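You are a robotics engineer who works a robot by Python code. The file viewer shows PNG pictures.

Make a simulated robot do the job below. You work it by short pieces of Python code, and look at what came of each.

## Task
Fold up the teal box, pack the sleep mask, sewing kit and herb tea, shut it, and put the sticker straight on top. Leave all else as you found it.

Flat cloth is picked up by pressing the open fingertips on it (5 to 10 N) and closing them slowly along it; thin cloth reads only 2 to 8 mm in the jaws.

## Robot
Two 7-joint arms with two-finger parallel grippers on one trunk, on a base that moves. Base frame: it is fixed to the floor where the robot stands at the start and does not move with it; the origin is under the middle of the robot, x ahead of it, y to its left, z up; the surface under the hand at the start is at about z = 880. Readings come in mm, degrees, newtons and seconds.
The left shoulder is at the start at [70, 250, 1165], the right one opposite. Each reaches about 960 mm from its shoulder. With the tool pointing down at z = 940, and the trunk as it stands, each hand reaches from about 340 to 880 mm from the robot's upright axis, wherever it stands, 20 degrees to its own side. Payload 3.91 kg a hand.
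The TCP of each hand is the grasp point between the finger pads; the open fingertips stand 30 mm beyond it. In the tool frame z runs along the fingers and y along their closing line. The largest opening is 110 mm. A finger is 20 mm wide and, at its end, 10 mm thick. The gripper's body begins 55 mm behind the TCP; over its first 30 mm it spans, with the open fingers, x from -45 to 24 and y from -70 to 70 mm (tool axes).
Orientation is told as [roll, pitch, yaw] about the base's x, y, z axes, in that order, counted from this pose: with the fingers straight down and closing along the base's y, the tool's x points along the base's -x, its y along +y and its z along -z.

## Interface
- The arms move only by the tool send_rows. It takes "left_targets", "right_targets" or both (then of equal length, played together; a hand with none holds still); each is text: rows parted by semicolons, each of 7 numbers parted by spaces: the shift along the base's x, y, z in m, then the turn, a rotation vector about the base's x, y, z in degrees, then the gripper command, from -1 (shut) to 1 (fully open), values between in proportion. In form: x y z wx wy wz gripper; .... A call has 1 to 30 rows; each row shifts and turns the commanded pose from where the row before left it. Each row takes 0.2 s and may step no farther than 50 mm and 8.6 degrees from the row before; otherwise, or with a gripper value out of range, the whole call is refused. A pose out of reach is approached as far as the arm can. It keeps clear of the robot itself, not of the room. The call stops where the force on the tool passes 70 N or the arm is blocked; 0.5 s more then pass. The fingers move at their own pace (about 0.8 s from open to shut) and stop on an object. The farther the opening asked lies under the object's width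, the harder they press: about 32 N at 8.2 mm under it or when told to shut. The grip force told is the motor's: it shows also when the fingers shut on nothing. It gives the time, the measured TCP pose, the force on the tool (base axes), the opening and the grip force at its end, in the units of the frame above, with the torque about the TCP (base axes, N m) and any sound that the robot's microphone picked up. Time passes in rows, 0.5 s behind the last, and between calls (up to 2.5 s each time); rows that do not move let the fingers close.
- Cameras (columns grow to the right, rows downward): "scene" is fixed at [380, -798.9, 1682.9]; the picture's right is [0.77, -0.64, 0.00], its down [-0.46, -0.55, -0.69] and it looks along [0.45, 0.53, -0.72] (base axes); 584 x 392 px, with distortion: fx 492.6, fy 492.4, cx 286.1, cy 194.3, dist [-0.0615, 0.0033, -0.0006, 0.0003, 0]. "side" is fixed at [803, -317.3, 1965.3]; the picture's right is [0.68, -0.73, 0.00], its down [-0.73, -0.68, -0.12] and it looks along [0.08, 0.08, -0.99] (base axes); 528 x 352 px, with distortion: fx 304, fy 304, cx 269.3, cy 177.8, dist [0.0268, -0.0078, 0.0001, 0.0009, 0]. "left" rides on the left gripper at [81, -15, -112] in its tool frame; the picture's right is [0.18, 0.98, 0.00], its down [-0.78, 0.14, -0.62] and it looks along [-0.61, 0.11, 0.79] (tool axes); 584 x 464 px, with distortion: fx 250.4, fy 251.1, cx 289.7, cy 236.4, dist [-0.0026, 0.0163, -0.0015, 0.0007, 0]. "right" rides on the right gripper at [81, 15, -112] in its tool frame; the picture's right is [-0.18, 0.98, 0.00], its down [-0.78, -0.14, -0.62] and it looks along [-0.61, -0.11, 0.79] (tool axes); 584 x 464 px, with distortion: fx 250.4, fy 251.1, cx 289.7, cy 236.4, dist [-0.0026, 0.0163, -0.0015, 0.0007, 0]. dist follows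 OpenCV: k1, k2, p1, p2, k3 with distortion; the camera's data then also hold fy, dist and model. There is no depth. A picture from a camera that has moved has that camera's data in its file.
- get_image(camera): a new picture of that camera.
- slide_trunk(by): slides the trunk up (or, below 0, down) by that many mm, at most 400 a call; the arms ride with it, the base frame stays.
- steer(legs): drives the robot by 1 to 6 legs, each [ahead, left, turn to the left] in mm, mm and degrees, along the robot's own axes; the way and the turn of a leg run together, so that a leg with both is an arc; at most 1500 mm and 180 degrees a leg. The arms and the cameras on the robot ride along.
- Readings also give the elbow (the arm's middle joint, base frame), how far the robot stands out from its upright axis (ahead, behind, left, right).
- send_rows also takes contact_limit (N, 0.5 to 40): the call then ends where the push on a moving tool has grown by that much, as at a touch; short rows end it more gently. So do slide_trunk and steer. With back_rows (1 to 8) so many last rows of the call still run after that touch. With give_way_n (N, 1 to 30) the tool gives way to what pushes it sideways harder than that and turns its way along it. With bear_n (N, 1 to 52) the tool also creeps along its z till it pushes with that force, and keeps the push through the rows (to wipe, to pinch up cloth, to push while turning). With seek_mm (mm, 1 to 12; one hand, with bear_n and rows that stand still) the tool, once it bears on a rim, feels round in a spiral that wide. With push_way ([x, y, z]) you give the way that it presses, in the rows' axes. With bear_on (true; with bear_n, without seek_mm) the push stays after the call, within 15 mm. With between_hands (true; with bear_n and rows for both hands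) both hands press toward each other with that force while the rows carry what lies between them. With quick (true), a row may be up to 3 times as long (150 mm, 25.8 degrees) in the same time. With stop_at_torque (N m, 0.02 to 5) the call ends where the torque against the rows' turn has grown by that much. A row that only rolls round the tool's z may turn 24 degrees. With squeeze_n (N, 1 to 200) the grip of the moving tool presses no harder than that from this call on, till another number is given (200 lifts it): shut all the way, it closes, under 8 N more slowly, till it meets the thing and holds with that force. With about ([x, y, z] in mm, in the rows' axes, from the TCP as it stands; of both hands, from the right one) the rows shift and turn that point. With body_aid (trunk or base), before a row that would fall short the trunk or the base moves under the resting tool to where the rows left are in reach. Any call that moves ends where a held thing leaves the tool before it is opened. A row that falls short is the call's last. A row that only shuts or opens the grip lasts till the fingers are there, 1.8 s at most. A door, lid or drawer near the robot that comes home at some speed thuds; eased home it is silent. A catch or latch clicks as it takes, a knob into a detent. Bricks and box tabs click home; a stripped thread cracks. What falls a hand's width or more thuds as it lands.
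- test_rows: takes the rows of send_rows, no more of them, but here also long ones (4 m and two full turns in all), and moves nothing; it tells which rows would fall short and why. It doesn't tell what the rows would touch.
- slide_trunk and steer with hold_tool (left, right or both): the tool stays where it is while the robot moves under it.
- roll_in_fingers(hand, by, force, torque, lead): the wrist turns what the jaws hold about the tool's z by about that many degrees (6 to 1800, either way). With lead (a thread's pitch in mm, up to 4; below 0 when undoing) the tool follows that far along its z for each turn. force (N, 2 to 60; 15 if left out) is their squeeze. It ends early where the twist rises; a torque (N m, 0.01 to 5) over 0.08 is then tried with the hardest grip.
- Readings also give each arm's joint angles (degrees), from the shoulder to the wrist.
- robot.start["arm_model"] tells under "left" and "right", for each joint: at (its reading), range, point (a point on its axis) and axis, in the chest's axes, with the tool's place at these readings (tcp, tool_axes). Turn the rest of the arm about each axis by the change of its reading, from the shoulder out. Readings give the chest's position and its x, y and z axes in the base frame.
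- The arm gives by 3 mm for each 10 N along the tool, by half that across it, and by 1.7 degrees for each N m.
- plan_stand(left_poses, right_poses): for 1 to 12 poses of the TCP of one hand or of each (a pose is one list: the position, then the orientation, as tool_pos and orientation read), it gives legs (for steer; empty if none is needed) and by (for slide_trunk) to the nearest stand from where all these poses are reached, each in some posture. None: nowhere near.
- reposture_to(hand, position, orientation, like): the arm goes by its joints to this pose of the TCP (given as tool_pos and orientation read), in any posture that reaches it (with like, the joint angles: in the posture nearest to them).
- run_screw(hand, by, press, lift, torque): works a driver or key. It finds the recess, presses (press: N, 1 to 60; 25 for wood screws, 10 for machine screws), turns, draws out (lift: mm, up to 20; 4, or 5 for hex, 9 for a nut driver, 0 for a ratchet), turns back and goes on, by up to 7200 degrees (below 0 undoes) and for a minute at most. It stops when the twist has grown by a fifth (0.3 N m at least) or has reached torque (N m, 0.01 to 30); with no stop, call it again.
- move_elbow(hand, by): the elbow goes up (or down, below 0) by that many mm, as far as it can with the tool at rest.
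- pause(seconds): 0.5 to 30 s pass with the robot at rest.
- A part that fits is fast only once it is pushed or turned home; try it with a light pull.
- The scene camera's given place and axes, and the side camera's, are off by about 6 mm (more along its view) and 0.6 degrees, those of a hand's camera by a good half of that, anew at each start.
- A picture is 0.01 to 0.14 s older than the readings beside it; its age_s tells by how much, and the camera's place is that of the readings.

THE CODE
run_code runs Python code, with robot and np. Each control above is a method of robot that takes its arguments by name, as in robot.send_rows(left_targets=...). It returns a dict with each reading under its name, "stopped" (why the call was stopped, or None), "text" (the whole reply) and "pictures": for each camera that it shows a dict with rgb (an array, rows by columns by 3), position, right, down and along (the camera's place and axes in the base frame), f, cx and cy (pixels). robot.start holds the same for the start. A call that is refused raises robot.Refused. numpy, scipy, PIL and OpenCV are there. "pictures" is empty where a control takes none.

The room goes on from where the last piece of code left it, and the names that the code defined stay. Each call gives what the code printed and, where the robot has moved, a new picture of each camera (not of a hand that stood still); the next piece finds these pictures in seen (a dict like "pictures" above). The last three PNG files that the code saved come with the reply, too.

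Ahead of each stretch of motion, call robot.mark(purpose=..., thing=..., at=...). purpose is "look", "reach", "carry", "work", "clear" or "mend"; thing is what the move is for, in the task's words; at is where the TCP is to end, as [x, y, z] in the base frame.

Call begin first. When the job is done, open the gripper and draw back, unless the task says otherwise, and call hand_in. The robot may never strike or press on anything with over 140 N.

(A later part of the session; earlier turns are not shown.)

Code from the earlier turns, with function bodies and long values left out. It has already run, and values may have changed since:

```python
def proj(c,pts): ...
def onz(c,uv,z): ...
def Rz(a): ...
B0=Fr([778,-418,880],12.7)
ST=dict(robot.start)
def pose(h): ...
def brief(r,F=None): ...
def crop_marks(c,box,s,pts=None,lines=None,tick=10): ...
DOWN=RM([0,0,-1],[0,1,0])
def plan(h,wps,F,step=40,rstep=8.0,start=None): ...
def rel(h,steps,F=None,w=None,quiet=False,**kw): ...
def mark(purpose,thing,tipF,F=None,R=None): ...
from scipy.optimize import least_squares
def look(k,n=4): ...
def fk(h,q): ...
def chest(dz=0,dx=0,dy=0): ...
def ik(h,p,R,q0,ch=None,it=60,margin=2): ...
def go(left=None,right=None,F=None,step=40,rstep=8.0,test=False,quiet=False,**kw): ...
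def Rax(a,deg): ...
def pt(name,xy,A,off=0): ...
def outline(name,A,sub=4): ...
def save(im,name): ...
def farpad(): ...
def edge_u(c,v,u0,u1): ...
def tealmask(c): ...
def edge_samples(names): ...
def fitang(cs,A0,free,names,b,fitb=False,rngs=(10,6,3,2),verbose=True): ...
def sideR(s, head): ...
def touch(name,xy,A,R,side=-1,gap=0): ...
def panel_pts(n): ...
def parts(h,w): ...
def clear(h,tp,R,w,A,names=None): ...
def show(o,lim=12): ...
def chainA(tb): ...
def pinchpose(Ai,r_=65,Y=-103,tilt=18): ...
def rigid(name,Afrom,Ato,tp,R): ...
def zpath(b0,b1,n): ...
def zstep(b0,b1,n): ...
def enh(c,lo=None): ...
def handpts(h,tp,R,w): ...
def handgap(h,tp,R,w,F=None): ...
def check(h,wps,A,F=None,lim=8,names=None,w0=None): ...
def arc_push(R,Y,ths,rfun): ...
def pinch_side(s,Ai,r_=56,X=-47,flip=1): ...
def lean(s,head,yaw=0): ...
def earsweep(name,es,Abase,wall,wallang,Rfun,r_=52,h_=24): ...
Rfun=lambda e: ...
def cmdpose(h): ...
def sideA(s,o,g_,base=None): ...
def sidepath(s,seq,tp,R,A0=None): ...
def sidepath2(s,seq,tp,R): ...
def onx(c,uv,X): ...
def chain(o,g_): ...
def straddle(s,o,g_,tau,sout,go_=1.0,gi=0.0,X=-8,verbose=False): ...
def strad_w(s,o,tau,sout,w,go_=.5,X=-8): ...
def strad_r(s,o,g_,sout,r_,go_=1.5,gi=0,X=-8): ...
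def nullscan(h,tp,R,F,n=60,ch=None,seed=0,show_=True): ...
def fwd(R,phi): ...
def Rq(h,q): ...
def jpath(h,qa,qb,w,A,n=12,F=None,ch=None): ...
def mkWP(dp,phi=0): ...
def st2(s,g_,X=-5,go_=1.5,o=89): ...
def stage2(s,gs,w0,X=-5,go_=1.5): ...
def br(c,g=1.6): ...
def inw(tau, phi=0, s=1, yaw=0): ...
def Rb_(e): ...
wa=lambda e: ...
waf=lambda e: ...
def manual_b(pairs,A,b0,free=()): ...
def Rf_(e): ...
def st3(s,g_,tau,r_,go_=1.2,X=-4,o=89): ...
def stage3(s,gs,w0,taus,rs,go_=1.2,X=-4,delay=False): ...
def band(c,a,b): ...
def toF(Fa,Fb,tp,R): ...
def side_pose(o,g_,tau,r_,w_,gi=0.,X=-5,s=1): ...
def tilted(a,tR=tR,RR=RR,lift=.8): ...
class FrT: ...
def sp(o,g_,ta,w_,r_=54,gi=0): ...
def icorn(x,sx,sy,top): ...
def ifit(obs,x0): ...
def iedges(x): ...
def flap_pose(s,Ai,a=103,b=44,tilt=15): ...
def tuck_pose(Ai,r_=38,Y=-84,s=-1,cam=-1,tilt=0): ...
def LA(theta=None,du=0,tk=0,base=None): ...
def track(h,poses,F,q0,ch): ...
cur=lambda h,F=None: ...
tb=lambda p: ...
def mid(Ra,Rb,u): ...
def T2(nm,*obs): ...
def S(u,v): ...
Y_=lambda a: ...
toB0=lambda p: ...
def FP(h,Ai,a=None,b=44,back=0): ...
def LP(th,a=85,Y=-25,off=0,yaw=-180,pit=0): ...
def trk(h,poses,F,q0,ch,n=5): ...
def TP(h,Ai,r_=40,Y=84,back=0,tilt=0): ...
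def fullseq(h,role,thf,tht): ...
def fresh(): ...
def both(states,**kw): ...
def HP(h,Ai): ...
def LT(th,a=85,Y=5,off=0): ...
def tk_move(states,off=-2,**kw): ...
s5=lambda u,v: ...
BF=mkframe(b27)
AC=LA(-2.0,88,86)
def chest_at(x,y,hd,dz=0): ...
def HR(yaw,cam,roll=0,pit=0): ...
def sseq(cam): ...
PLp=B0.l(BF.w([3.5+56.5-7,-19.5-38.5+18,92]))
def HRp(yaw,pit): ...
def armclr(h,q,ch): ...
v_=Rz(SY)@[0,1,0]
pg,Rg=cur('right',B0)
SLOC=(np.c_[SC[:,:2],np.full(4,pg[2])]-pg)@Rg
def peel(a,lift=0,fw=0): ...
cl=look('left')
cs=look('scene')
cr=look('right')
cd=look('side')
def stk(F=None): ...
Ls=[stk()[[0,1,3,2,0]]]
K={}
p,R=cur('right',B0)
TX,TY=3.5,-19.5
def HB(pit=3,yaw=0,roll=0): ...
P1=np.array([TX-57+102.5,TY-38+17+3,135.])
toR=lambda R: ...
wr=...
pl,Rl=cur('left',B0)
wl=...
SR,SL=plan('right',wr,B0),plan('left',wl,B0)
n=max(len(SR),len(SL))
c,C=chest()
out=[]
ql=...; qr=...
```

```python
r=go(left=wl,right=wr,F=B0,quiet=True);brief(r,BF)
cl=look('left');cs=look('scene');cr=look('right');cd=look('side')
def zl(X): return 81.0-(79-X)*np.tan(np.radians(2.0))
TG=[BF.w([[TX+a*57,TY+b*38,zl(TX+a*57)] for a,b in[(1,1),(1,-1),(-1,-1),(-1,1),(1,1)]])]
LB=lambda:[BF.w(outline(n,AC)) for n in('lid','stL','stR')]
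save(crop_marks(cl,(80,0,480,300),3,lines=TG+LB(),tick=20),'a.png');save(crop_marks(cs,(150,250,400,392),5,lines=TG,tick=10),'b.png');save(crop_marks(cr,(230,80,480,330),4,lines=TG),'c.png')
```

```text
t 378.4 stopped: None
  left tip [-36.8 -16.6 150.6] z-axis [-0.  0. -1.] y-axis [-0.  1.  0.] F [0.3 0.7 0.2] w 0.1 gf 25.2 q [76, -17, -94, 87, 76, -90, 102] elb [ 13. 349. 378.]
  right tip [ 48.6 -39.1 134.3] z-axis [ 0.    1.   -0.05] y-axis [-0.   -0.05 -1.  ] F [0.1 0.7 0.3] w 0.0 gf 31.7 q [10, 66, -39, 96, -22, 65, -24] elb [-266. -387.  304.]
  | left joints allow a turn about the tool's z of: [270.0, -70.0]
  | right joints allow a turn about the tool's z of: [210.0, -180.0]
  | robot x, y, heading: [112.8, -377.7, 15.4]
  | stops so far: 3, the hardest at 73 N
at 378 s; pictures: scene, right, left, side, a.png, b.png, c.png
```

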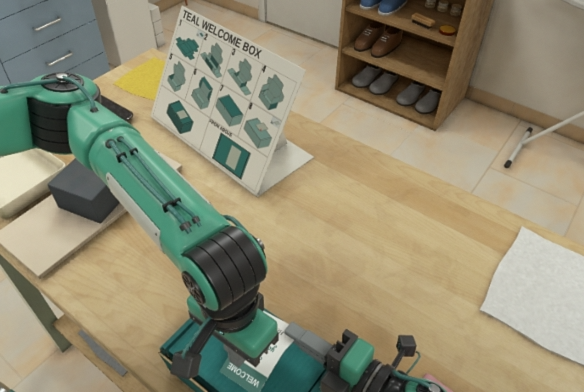

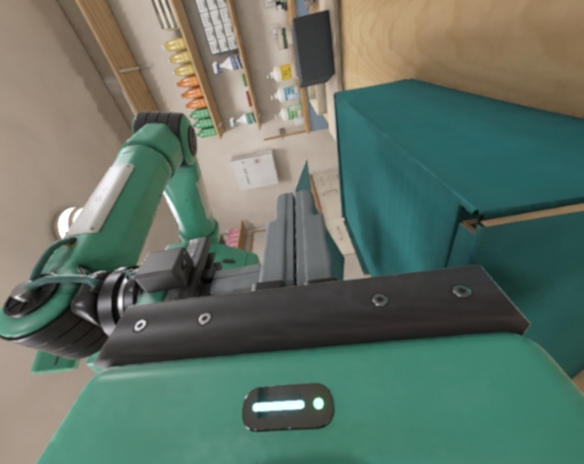

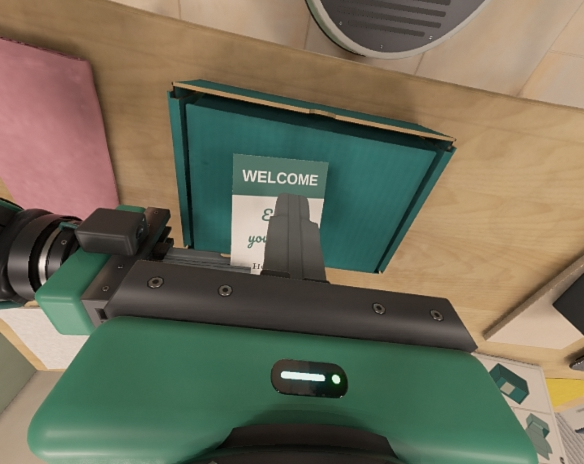

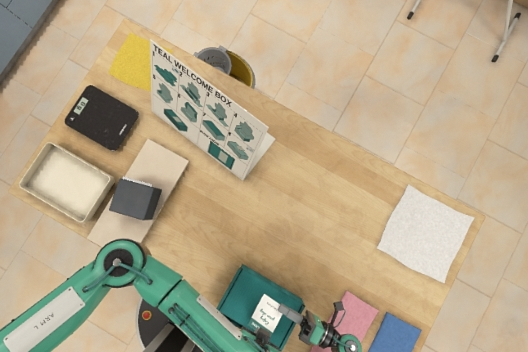

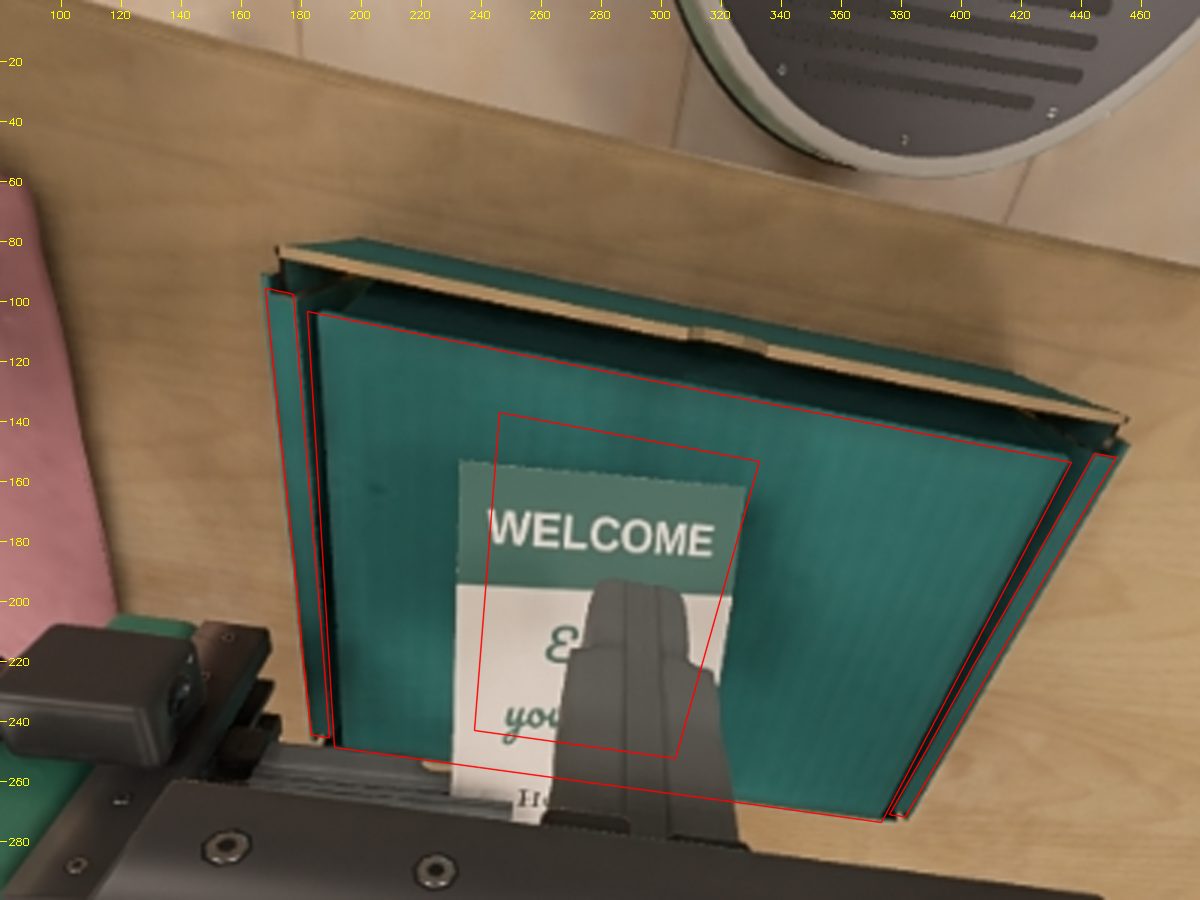

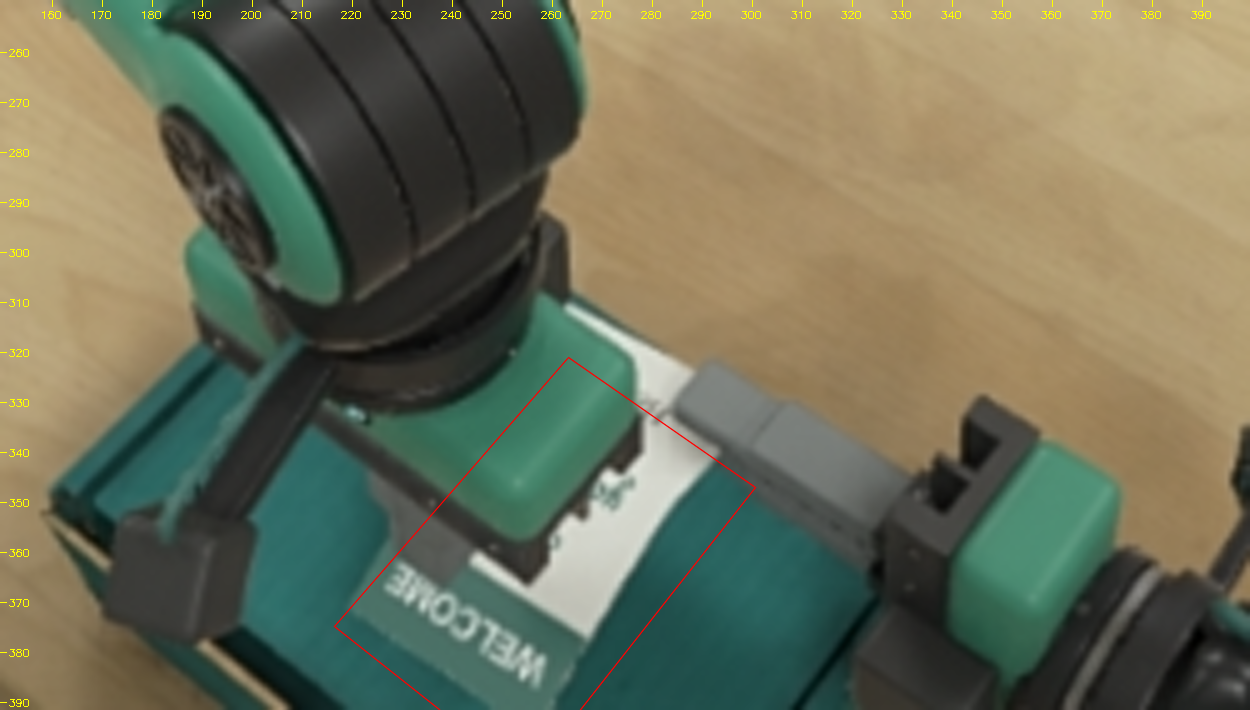

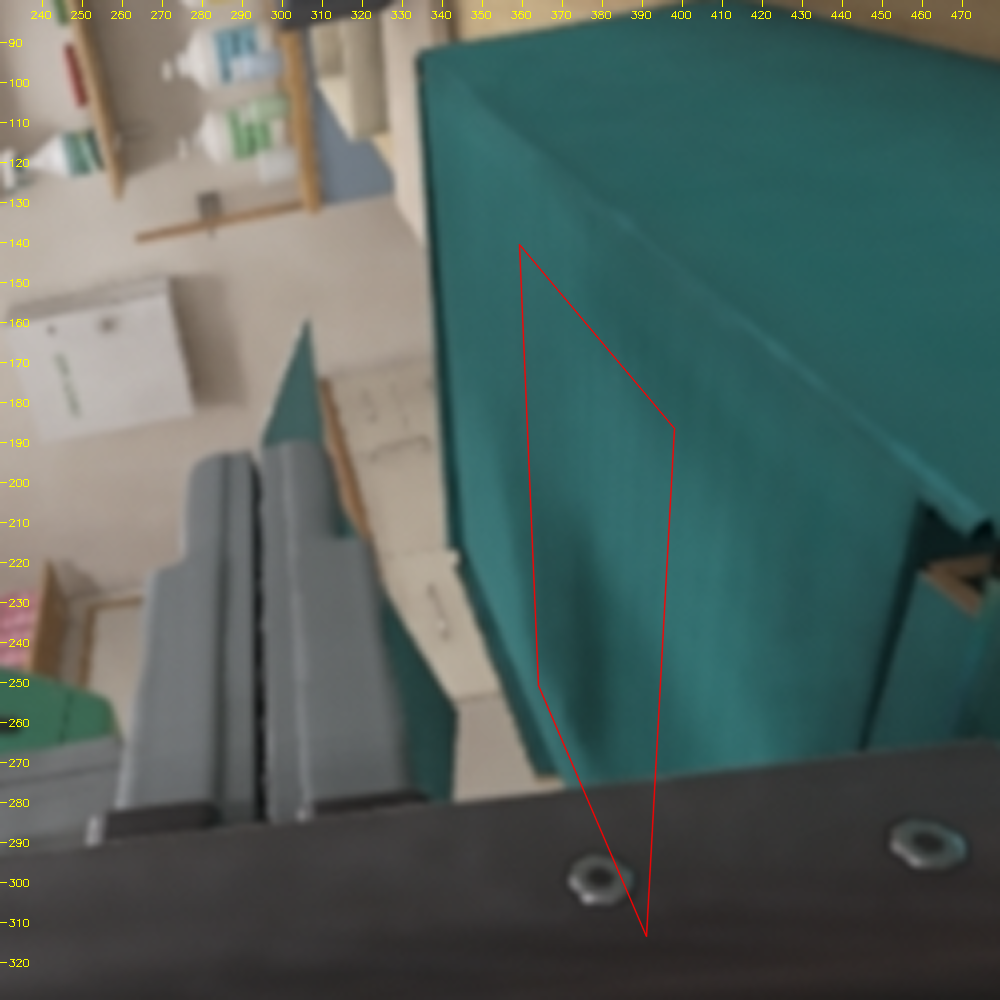

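```python
def spt(x,s,t):
    # s: distance from the held (far) edge, t: from the right edge; BF coordinates
    Q=Rax([0,1,0],0)@Rax([1,0,0],x[4])@Rz(x[3])@Rax([0,1,0],x[5]);p=np.array(x[:3],float);ang=[0,x[6],x[7]]
    for i in range(3):
        Q=Q@Rax([0,1,0],-ang[i]);d=np.clip(s-38*i,0,38);p=p+Q@[-d,0,0]
    return p+Q@[0,t,0]
obs=[(cl,114,0,(233,152.8)),(cl,114,76,(328.5,161.7)),(cl,85.5,0,(231.7,194)),(cl,85.5,76,(324,198.3)),(cs,114,76,(219.5,371)),(cs,85.5,0,(267.5,377)),(cr,0,76,(306.5,158.5)),(cr,114,76,(344,257))]
p,R=cur('right')
def rf(x):
    o=[proj(c,BF.w(spt(x,s,t)))[0]-uv for c,s,t,uv in obs]
    o=[v*(0.4 if c is cr else 1) for v,(c,*_) in zip(o,obs)]
    return np.r_[np.concatenate(o),(spt(x,6,9)-(p-8*R[:,2]))*[.5,.5,1],proj(cl,BF.w(spt(x,38,0)))[0][0]-230.4]
s=least_squares(rf,[55,-56,135,0,-12,0,15,10]);x=s.x;print(x.round(1),s.fun.round(1))
for nm,a in dict(FR=(0,0),FL=(0,76),NR=(114,0),NL=(114,76)).items(): print(nm,spt(x,*a).round(1))
OL=lambda x:[BF.w([spt(x,*a) for a in[(0,0),(38,0),(76,0),(114,0),(114,76),(76,76),(38,76),(0,76),(0,0)]])]
save(crop_marks(cd,(230,270,320,350),10,lines=OL(x)),'a.png');save(crop_marks(cl,(200,130,360,290),5,lines=OL(x)),'b.png');save(crop_marks(cs,(200,290,320,392),8,lines=OL(x)),'c.png')
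```

```text
[ 55.4 -56.1 135.8   0.7 -11.5  10.3  34.5  -0.5] [-0.6  1.  -0.1  0.9 -0.  -0.9  0.4 -0.3 -0.9 -0.2 -0.4  1.   0.5  0.1
  0.5  0.2  0.4 -0.1  0.3  0.2]
FR [ 55.4 -56.1 135.8]
FL [ 54.4  18.3 120.6]
NR [-51.4 -62.3 112.5]
NL [-52.4  12.2  97.4]
at 378 s; pictures: a.png, b.png, c.png
```

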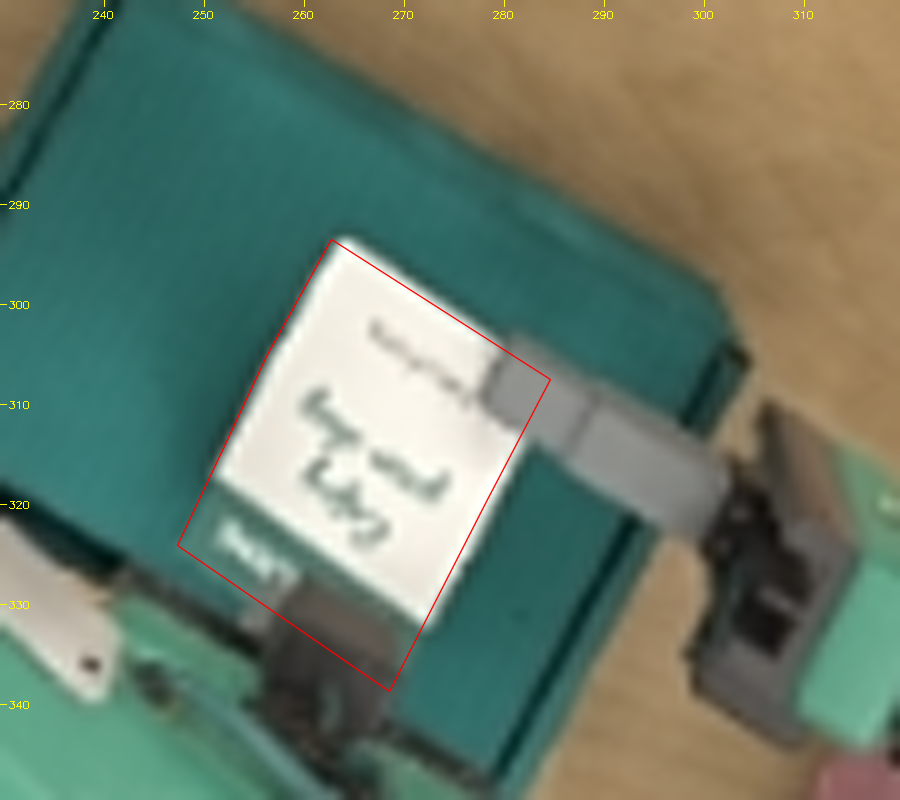

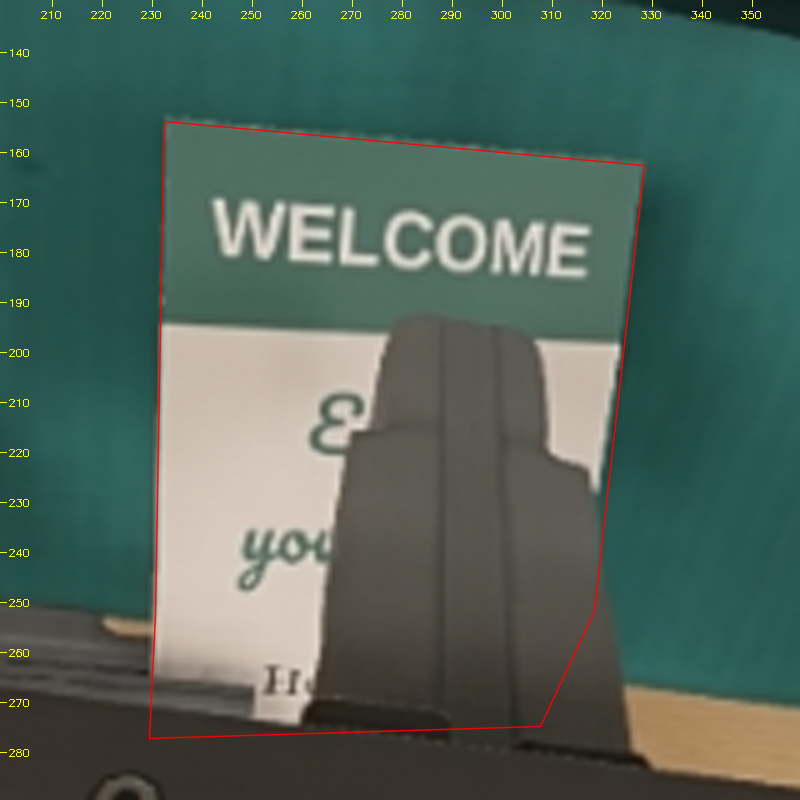

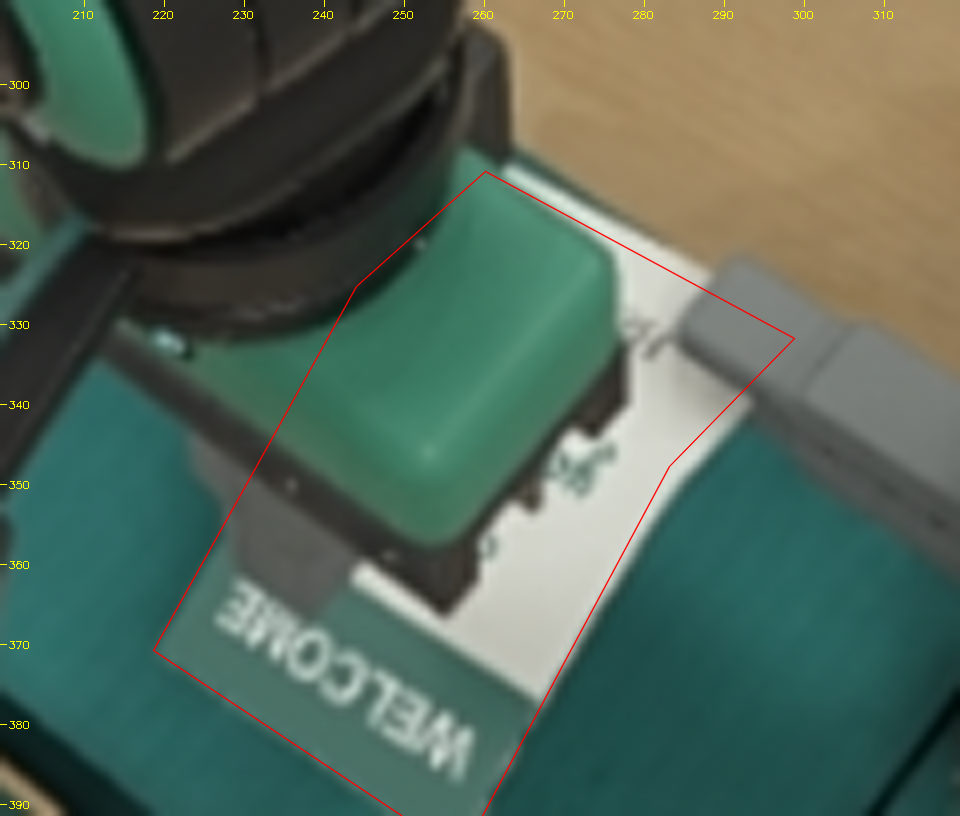

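```python
RPp=HB(3,-0.7)
mark('carry','sticker',[51,-42,100],BF,RPp)
r=go(right=[([48.5,-37.8,122],RPp,None,7),([48.5,-37.8,113],RPp,None,5),([50,-41,104],RPp,None,3)],F=BF,contact_limit=3)
cl=look('left');cs=look('scene');cr=look('right');cd=look('side')
save(crop_marks(cl,(140,70,460,300),4,lines=TG+LB(),tick=20),'a.png');save(crop_marks(cs,(200,290,360,392),7,lines=TG,tick=10),'b.png');save(crop_marks(cr,(230,80,480,330),4,lines=TG),'c.png')
```

```text
t 380.6 stopped: None
  left tip [-36.8 -16.8 150.6] z-axis [-0.  0. -1.] y-axis [-0.  1.  0.] F [-0.2  0.1 -0.6] w 0.1 gf 24.7 q [76, -17, -94, 87, 76, -90, 102] elb [ 16. 352. 379.]
  right tip [ 49.7 -41.8 104. ] z-axis [ 0.01  1.   -0.05] y-axis [ 0.   -0.05 -1.  ] F [-0.5 -0.2 -1.1] w 0.0 gf 31.9 q [10, 63, -41, 92, -22, 66, -27] elb [-262. -377.  288.]
  | right joints allow a turn about the tool's z of: [220.0, -170.0]
  | robot x, y, heading: [112.8, -377.7, 15.4]
  | stops so far: 3, the hardest at 73 N
at 381 s; pictures: scene, right, side, a.png, b.png, c.png
```

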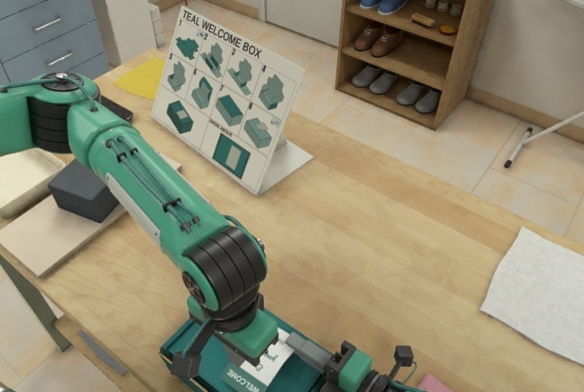

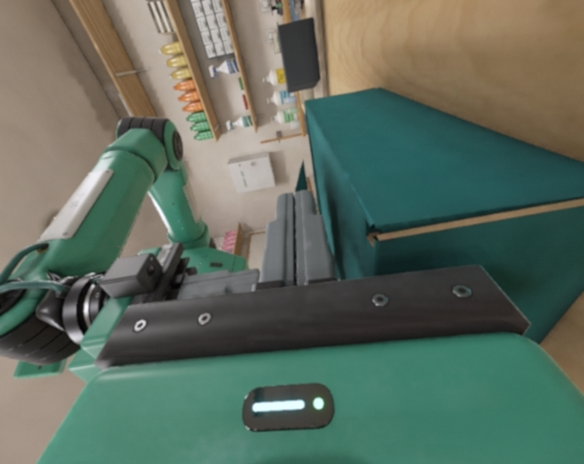

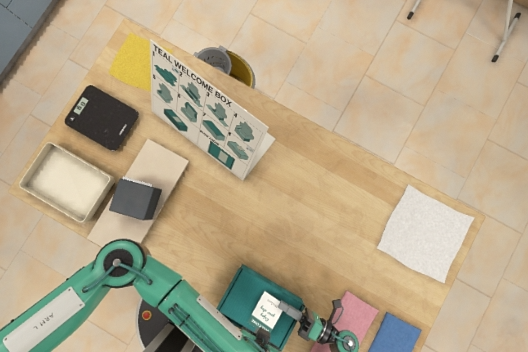

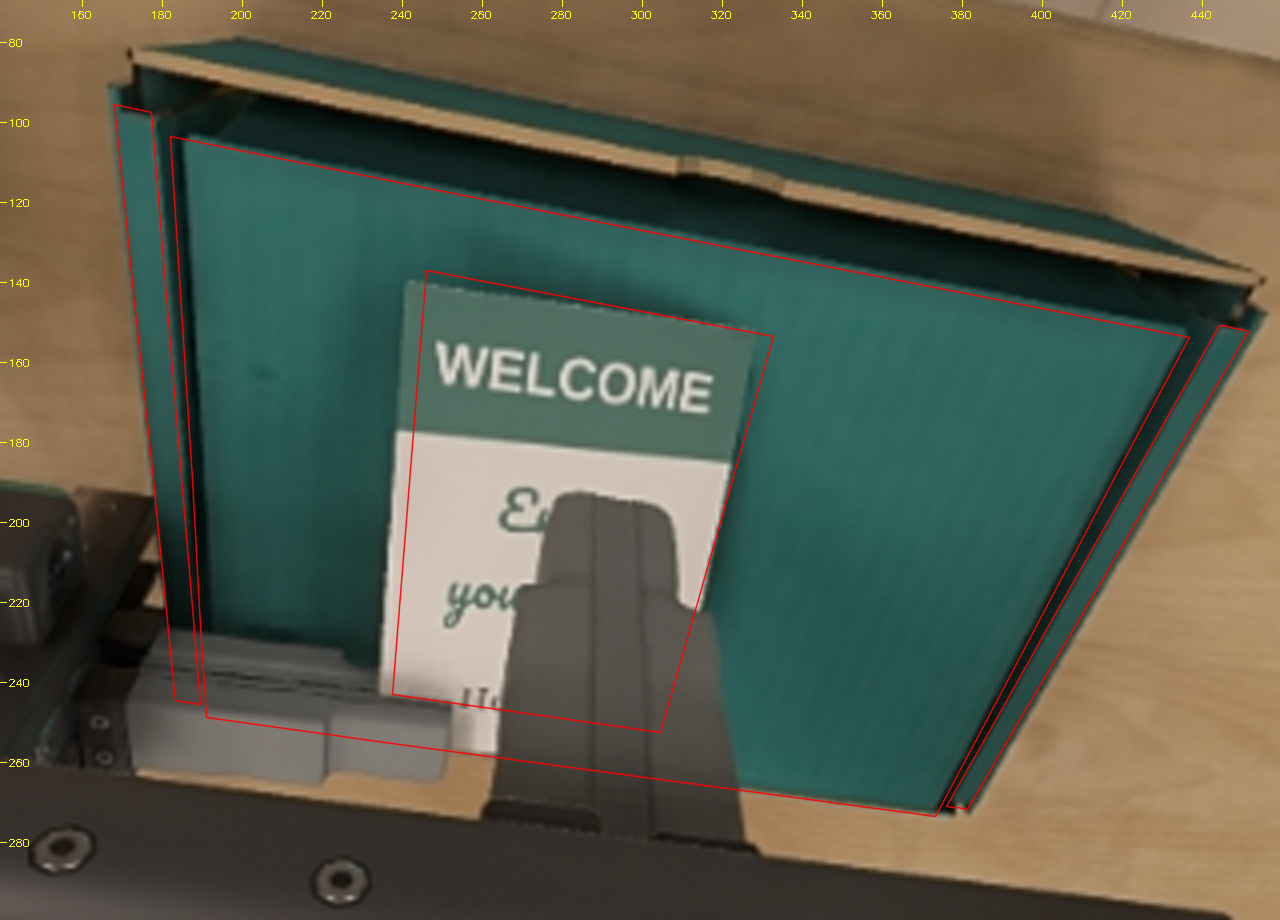

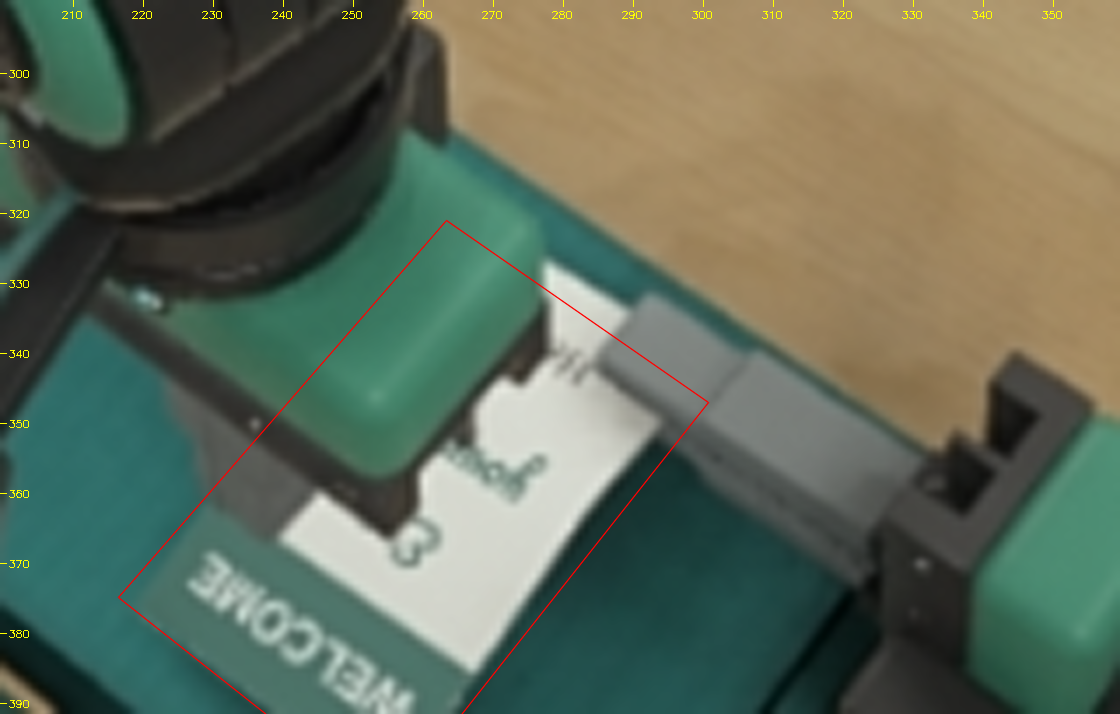

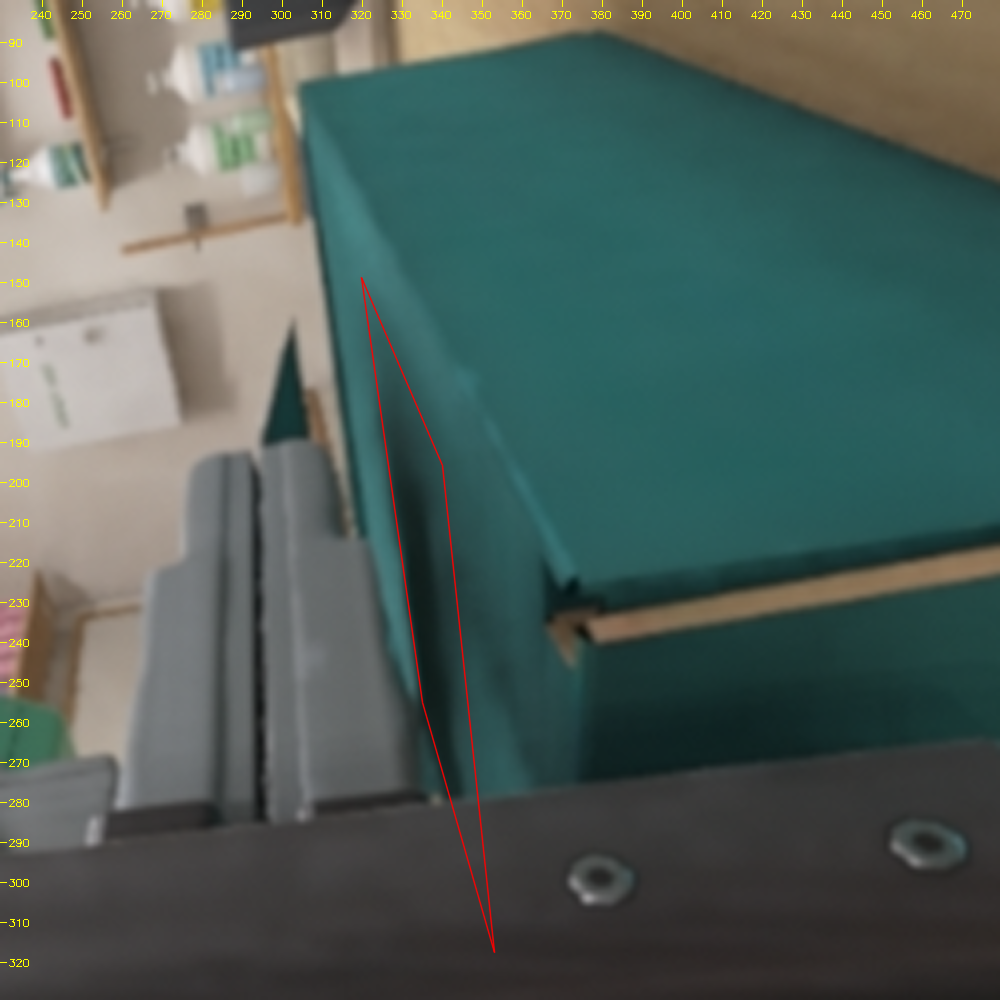

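```python
save(crop_marks(cl,(225,125,345,205),10),'a.png')
obs=[(cl,114,0,(241.2,139.3)),(cl,114,76,(328.5,152)),(cl,85.5,0,(238.8,177)),(cl,85.5,76,(322.5,185.3)),(cs,85.5,0,(267.5,385.7)),(cr,0,76,(303,158.5))]
p,R=cur('right')
def rf(x):
    o=[proj(c,BF.w(spt(x,s,t)))[0]-uv for c,s,t,uv in obs]
    o=[v*(0.4 if c is cr else 1) for v,(c,*_) in zip(o,obs)]
    return np.r_[np.concatenate(o),(spt(x,6,9)-(p-8*R[:,2]))*[.5,.5,1],proj(cl,BF.w(spt(x,38,0)))[0][0]-235.2,spt(x,114,76)[2]-76.6]
s=least_squares(rf,[55,-56,105,0,-9,0,15,0]);x=s.x;print(x.round(1),s.fun.round(1))
for nm,a in dict(FR=(0,0),FL=(0,76),NR=(114,0),NL=(114,76)).items(): print(nm,spt(x,*a).round(1))
print('lid',BF.l(onz(cl,[(186,103),(436,151.8)],880+75.8)).round(1),'walls',BF.l(onz(cl,[(166.5,90.5),(456,148),(381.5,272)],880+81)).round(1))
```

```text
[ 5.590e+01 -5.810e+01  1.049e+02 -1.000e-01 -8.400e+00  9.200e+00
  2.840e+01 -2.200e+00] [-0.6  1.   0.4  0.5 -0.4 -0.9  0.4 -0.1 -0.7  0.7  0.3  0.   0.2  0.4
  0.2  0.  -0.2]
FR [ 55.9 -58.1 104.9]
FL [56.  17.1 93.8]
NR [-53.9 -60.4  87.5]
NL [-53.7  14.7  76.4]
lid [[ -70.4 -105.7   75.8]
 [ -70.9  106.6   75.8]] walls [[ -77.4 -117.5   81. ]
 [ -78.   118.    81. ]
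 [  73.7  116.9   81. ]]
at 381 s; pictures: a.png
```

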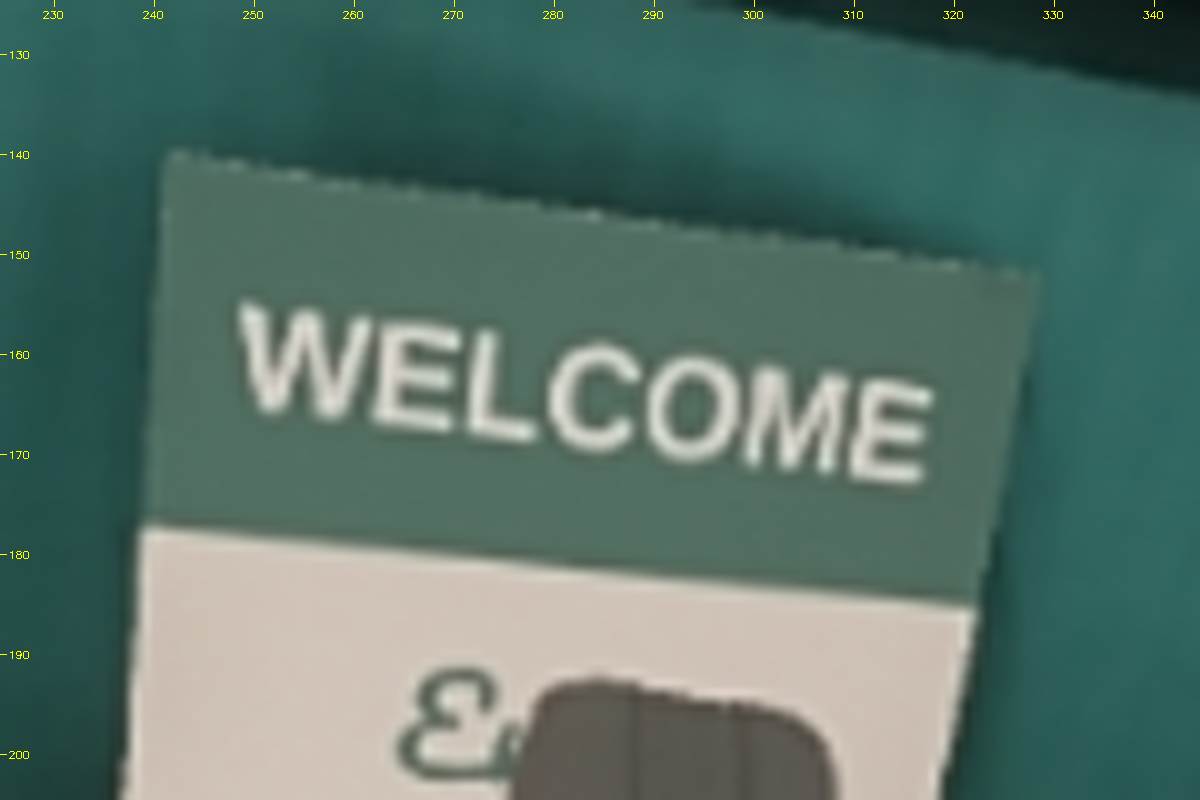

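```python
mark('work','sticker',[-40,-23,77],BF,DOWN)
r=go(right=[([50.3,-43,100],RPp,None,2)],left=[([-40,-22,118],DOWN,None,33),([-40,-23,98],DOWN,None,20)],F=BF)
r=go(left=[([-40,-23,72],DOWN,None,4)],F=BF,contact_limit=6)
cl=look('left');cs=look('scene');cr=look('right');cd=look('side')
save(crop_marks(cl,(60,40,540,330),2.5,lines=TG+LB(),tick=20),'a.png');save(crop_marks(cs,(200,290,360,392),7,lines=TG,tick=10),'b.png');save(crop_marks(cr,(230,80,480,330),4,lines=TG),'c.png')
```

```text
t 381.7 stopped: None
  left tip [-42.2 -24.2  97.4] z-axis [-0.  0. -1.] y-axis [-0.  1.  0.] F [-0.5  0.  -0.2] w 0.1 gf 25.0 q [71, -18, -98, 84, 72, -86, 101] elb [  3. 345. 352.]
  right tip [ 51.4 -42.4 101.3] z-axis [ 0.01  1.   -0.05] y-axis [ 0.   -0.05 -1.  ] F [-0.2  0.5  0.4] w 0.0 gf 31.8 q [10, 63, -42, 91, -23, 67, -27] elb [-259. -376.  286.]
  | left joints allow a turn about the tool's z of: [270.0, -80.0]
  | right joints allow a turn about the tool's z of: [220.0, -170.0]
  | robot x, y, heading: [112.8, -377.7, 15.4]
  | stops so far: 3, the hardest at 73 N
t 383.7 stopped: stopped in row 7 (left hand): the force on the tool changed by as much as was asked; the commanded pose now lies on the row's line, as far along as the tool got
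  left tip [-39.6 -22.9  78.8] z-axis [ 0.  0. -1.] y-axis [0.01 1.   0.  ] F [ 1.3  0.  -0.4] w 0.1 gf 25.1 q [70, -18, -100, 82, 71, -85, 100] elb [  4. 347. 342.]
  right tip [ 50.4 -42.1 101.6] z-axis [ 0.    1.   -0.06] y-axis [-0.   -0.06 -1.  ] F [-0.  -0.5 -0.4] w 0.0 gf 31.2 q [11, 63, -42, 91, -23, 67, -27] elb [-260. -376.  285.]
  | left joints allow a turn about the tool's z of: [270.0, -80.0]
  | robot x, y, heading: [112.8, -377.7, 15.4]
  | stops so far: 3, the hardest at 73 N
  | stopped in row 7 (left hand): the force on the tool changed by as much as was asked; the commanded pose now lies on the row's line, as far along as the tool got
at 384 s; pictures: scene, right, left, side, a.png, b.png, c.png
```

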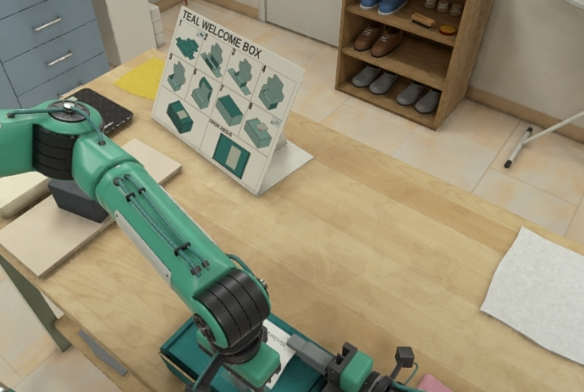

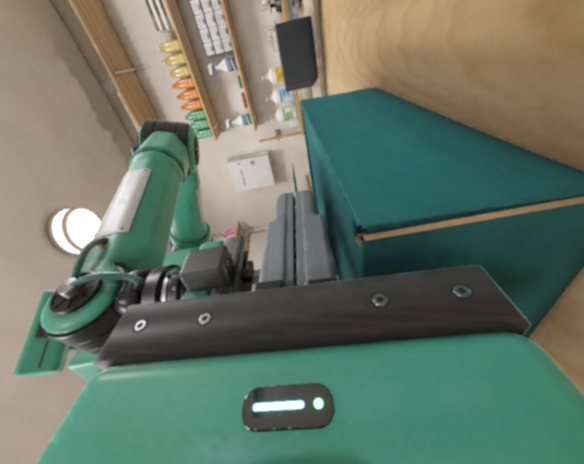

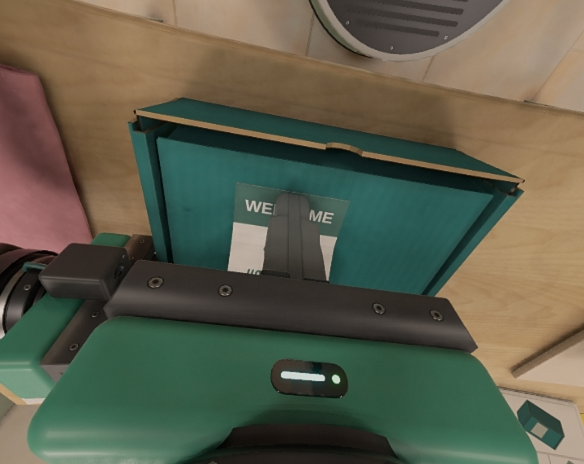

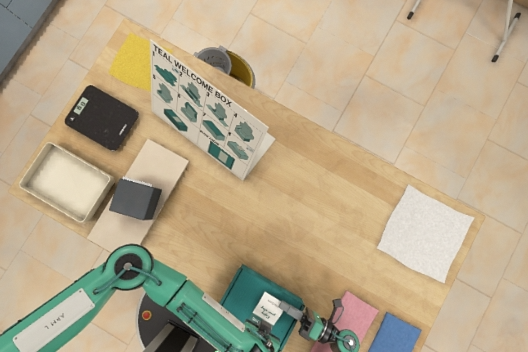

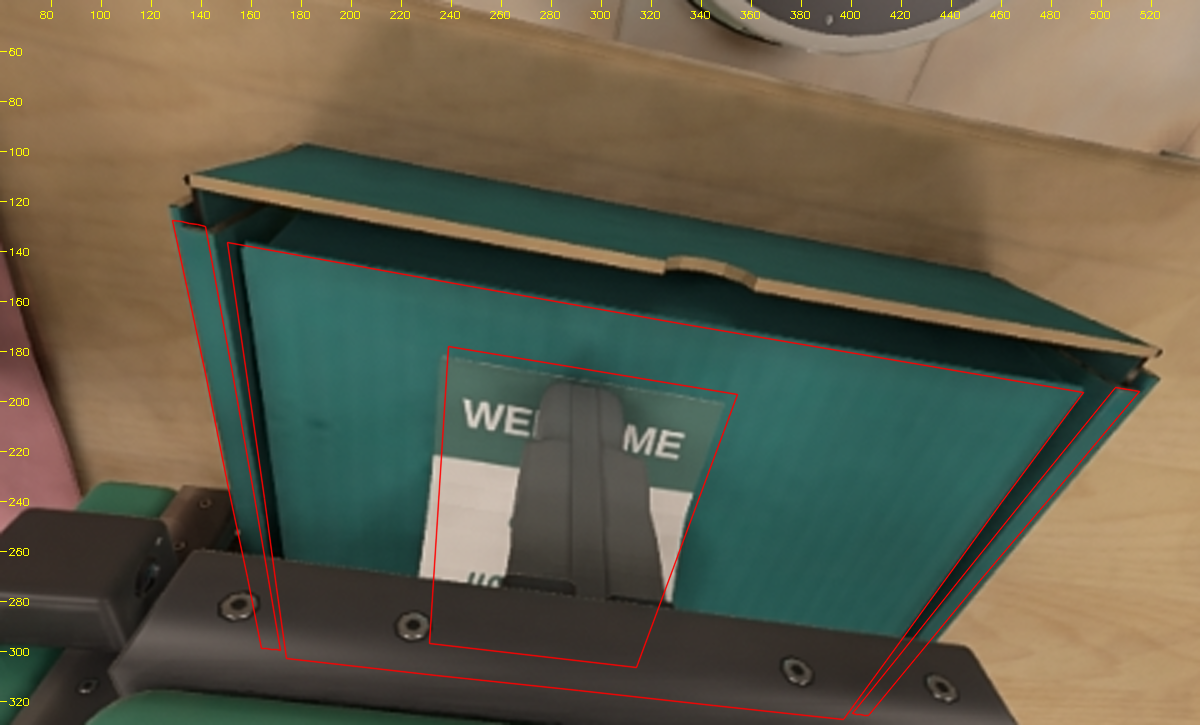

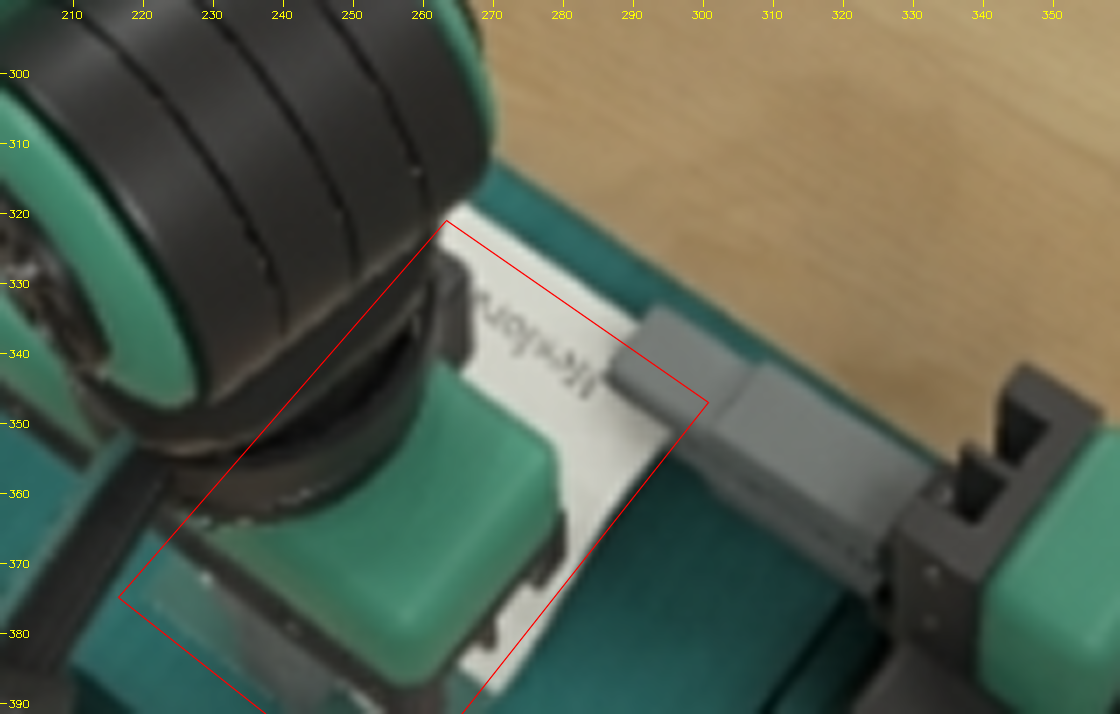

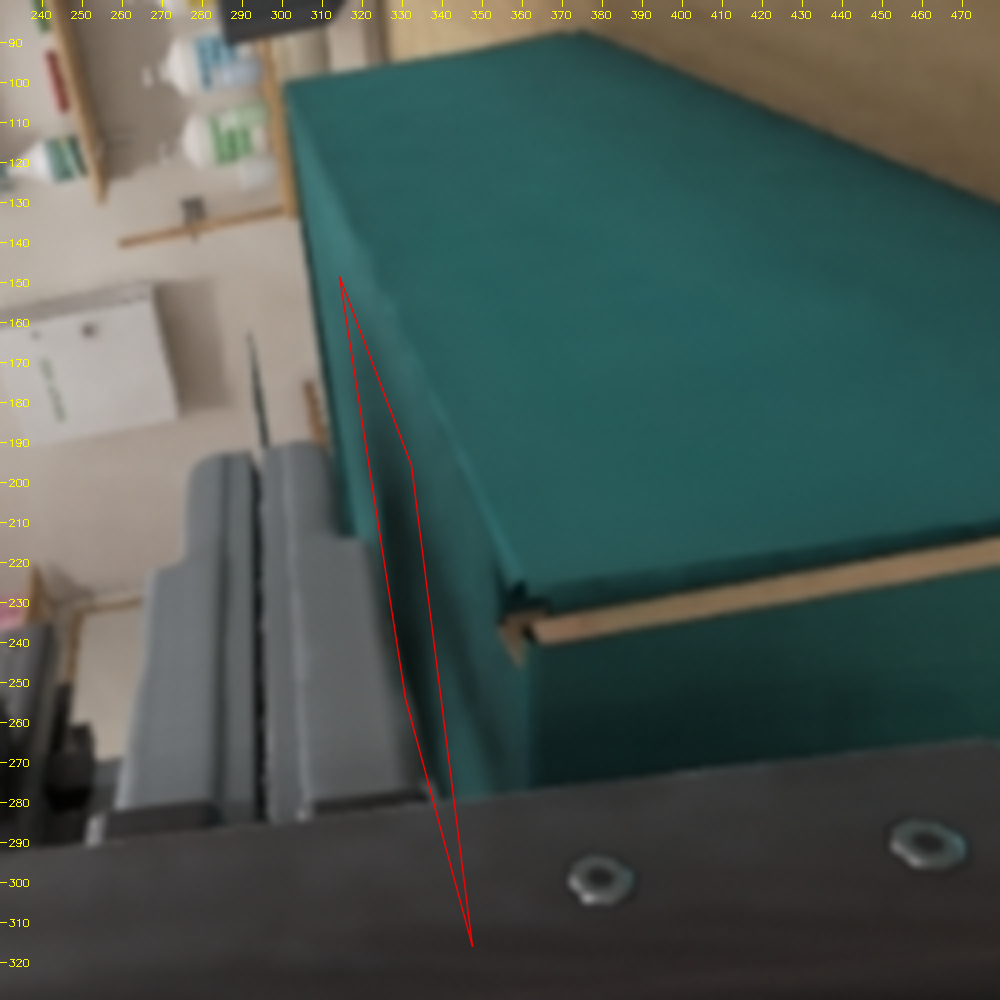

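```python
print(BF.l(onz(cl,[(237,182),(349.5,200.5)],880+76.8)).round(1))
r=rel('left',[(0,0,-2),(0,0,-2),(0,0,0)],F=BF)
mark('clear','sticker',[45,-190,130],BF,RPp)
r=rel('right',[(0,0,0),(0,0,0),(0,0,0),(0,-8,0),(0,-12,0),(0,-18,1)],F=BF,w=10)
cl=look('left');cs=look('scene');cr=look('right');cd=look('side')
save(crop_marks(cs,(200,290,360,392),7,lines=TG,tick=10),'b.png');save(crop_marks(cr,(230,80,480,330),4,lines=TG),'c.png')
```

```text
[[-50.8 -58.5  76.8]
 [-50.8  16.   76.8]]
t 384.3 stopped: None
  left tip [-40.4 -24.3  77.2] z-axis [ 0.01 -0.   -1.  ] y-axis [ 0.  1. -0.] F [ 0.8 -0.3  9.4] w 0.1 gf 25.1 q [69, -18, -100, 82, 70, -84, 100] elb [ -1. 347. 341.]
  right tip [ 49.1 -42.7 100.4] z-axis [ 0.    1.   -0.06] y-axis [-0.   -0.06 -1.  ] F [-1.1 -1.  -1.8] w 0.0 gf 32.0 q [11, 63, -42, 91, -23, 67, -27] elb [-263. -374.  287.]
  | left joints allow a turn about the tool's z of: [270.0, -80.0]
  | robot x, y, heading: [112.8, -377.7, 15.4]
  | stops so far: 3, the hardest at 73 N
t 386.2 stopped: None
  left tip [-40.5 -24.3  77.2] z-axis [ 0.01 -0.   -1.  ] y-axis [ 0.  1. -0.] F [-0.7  0.2  8.5] w 0.1 gf 25.1 q [69, -18, -100, 82, 70, -84, 100] elb [ -1. 347. 341.]
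  right tip [ 50.9 -79.2 103. ] z-axis [ 0.    1.   -0.06] y-axis [-0.   -0.06 -1.  ] F [ 0.3  0.1 -1.2] w 10.1 gf 0.1 q [10, 65, -40, 87, -21, 72, -28] elb [-267. -382.  295.]
  | right joints allow a turn about the tool's z of: [220.0, -170.0]
  | robot x, y, heading: [112.8, -377.7, 15.4]
  | stops so far: 3, the hardest at 73 N
at 386 s; pictures: scene, right, side, b.png, c.png
```

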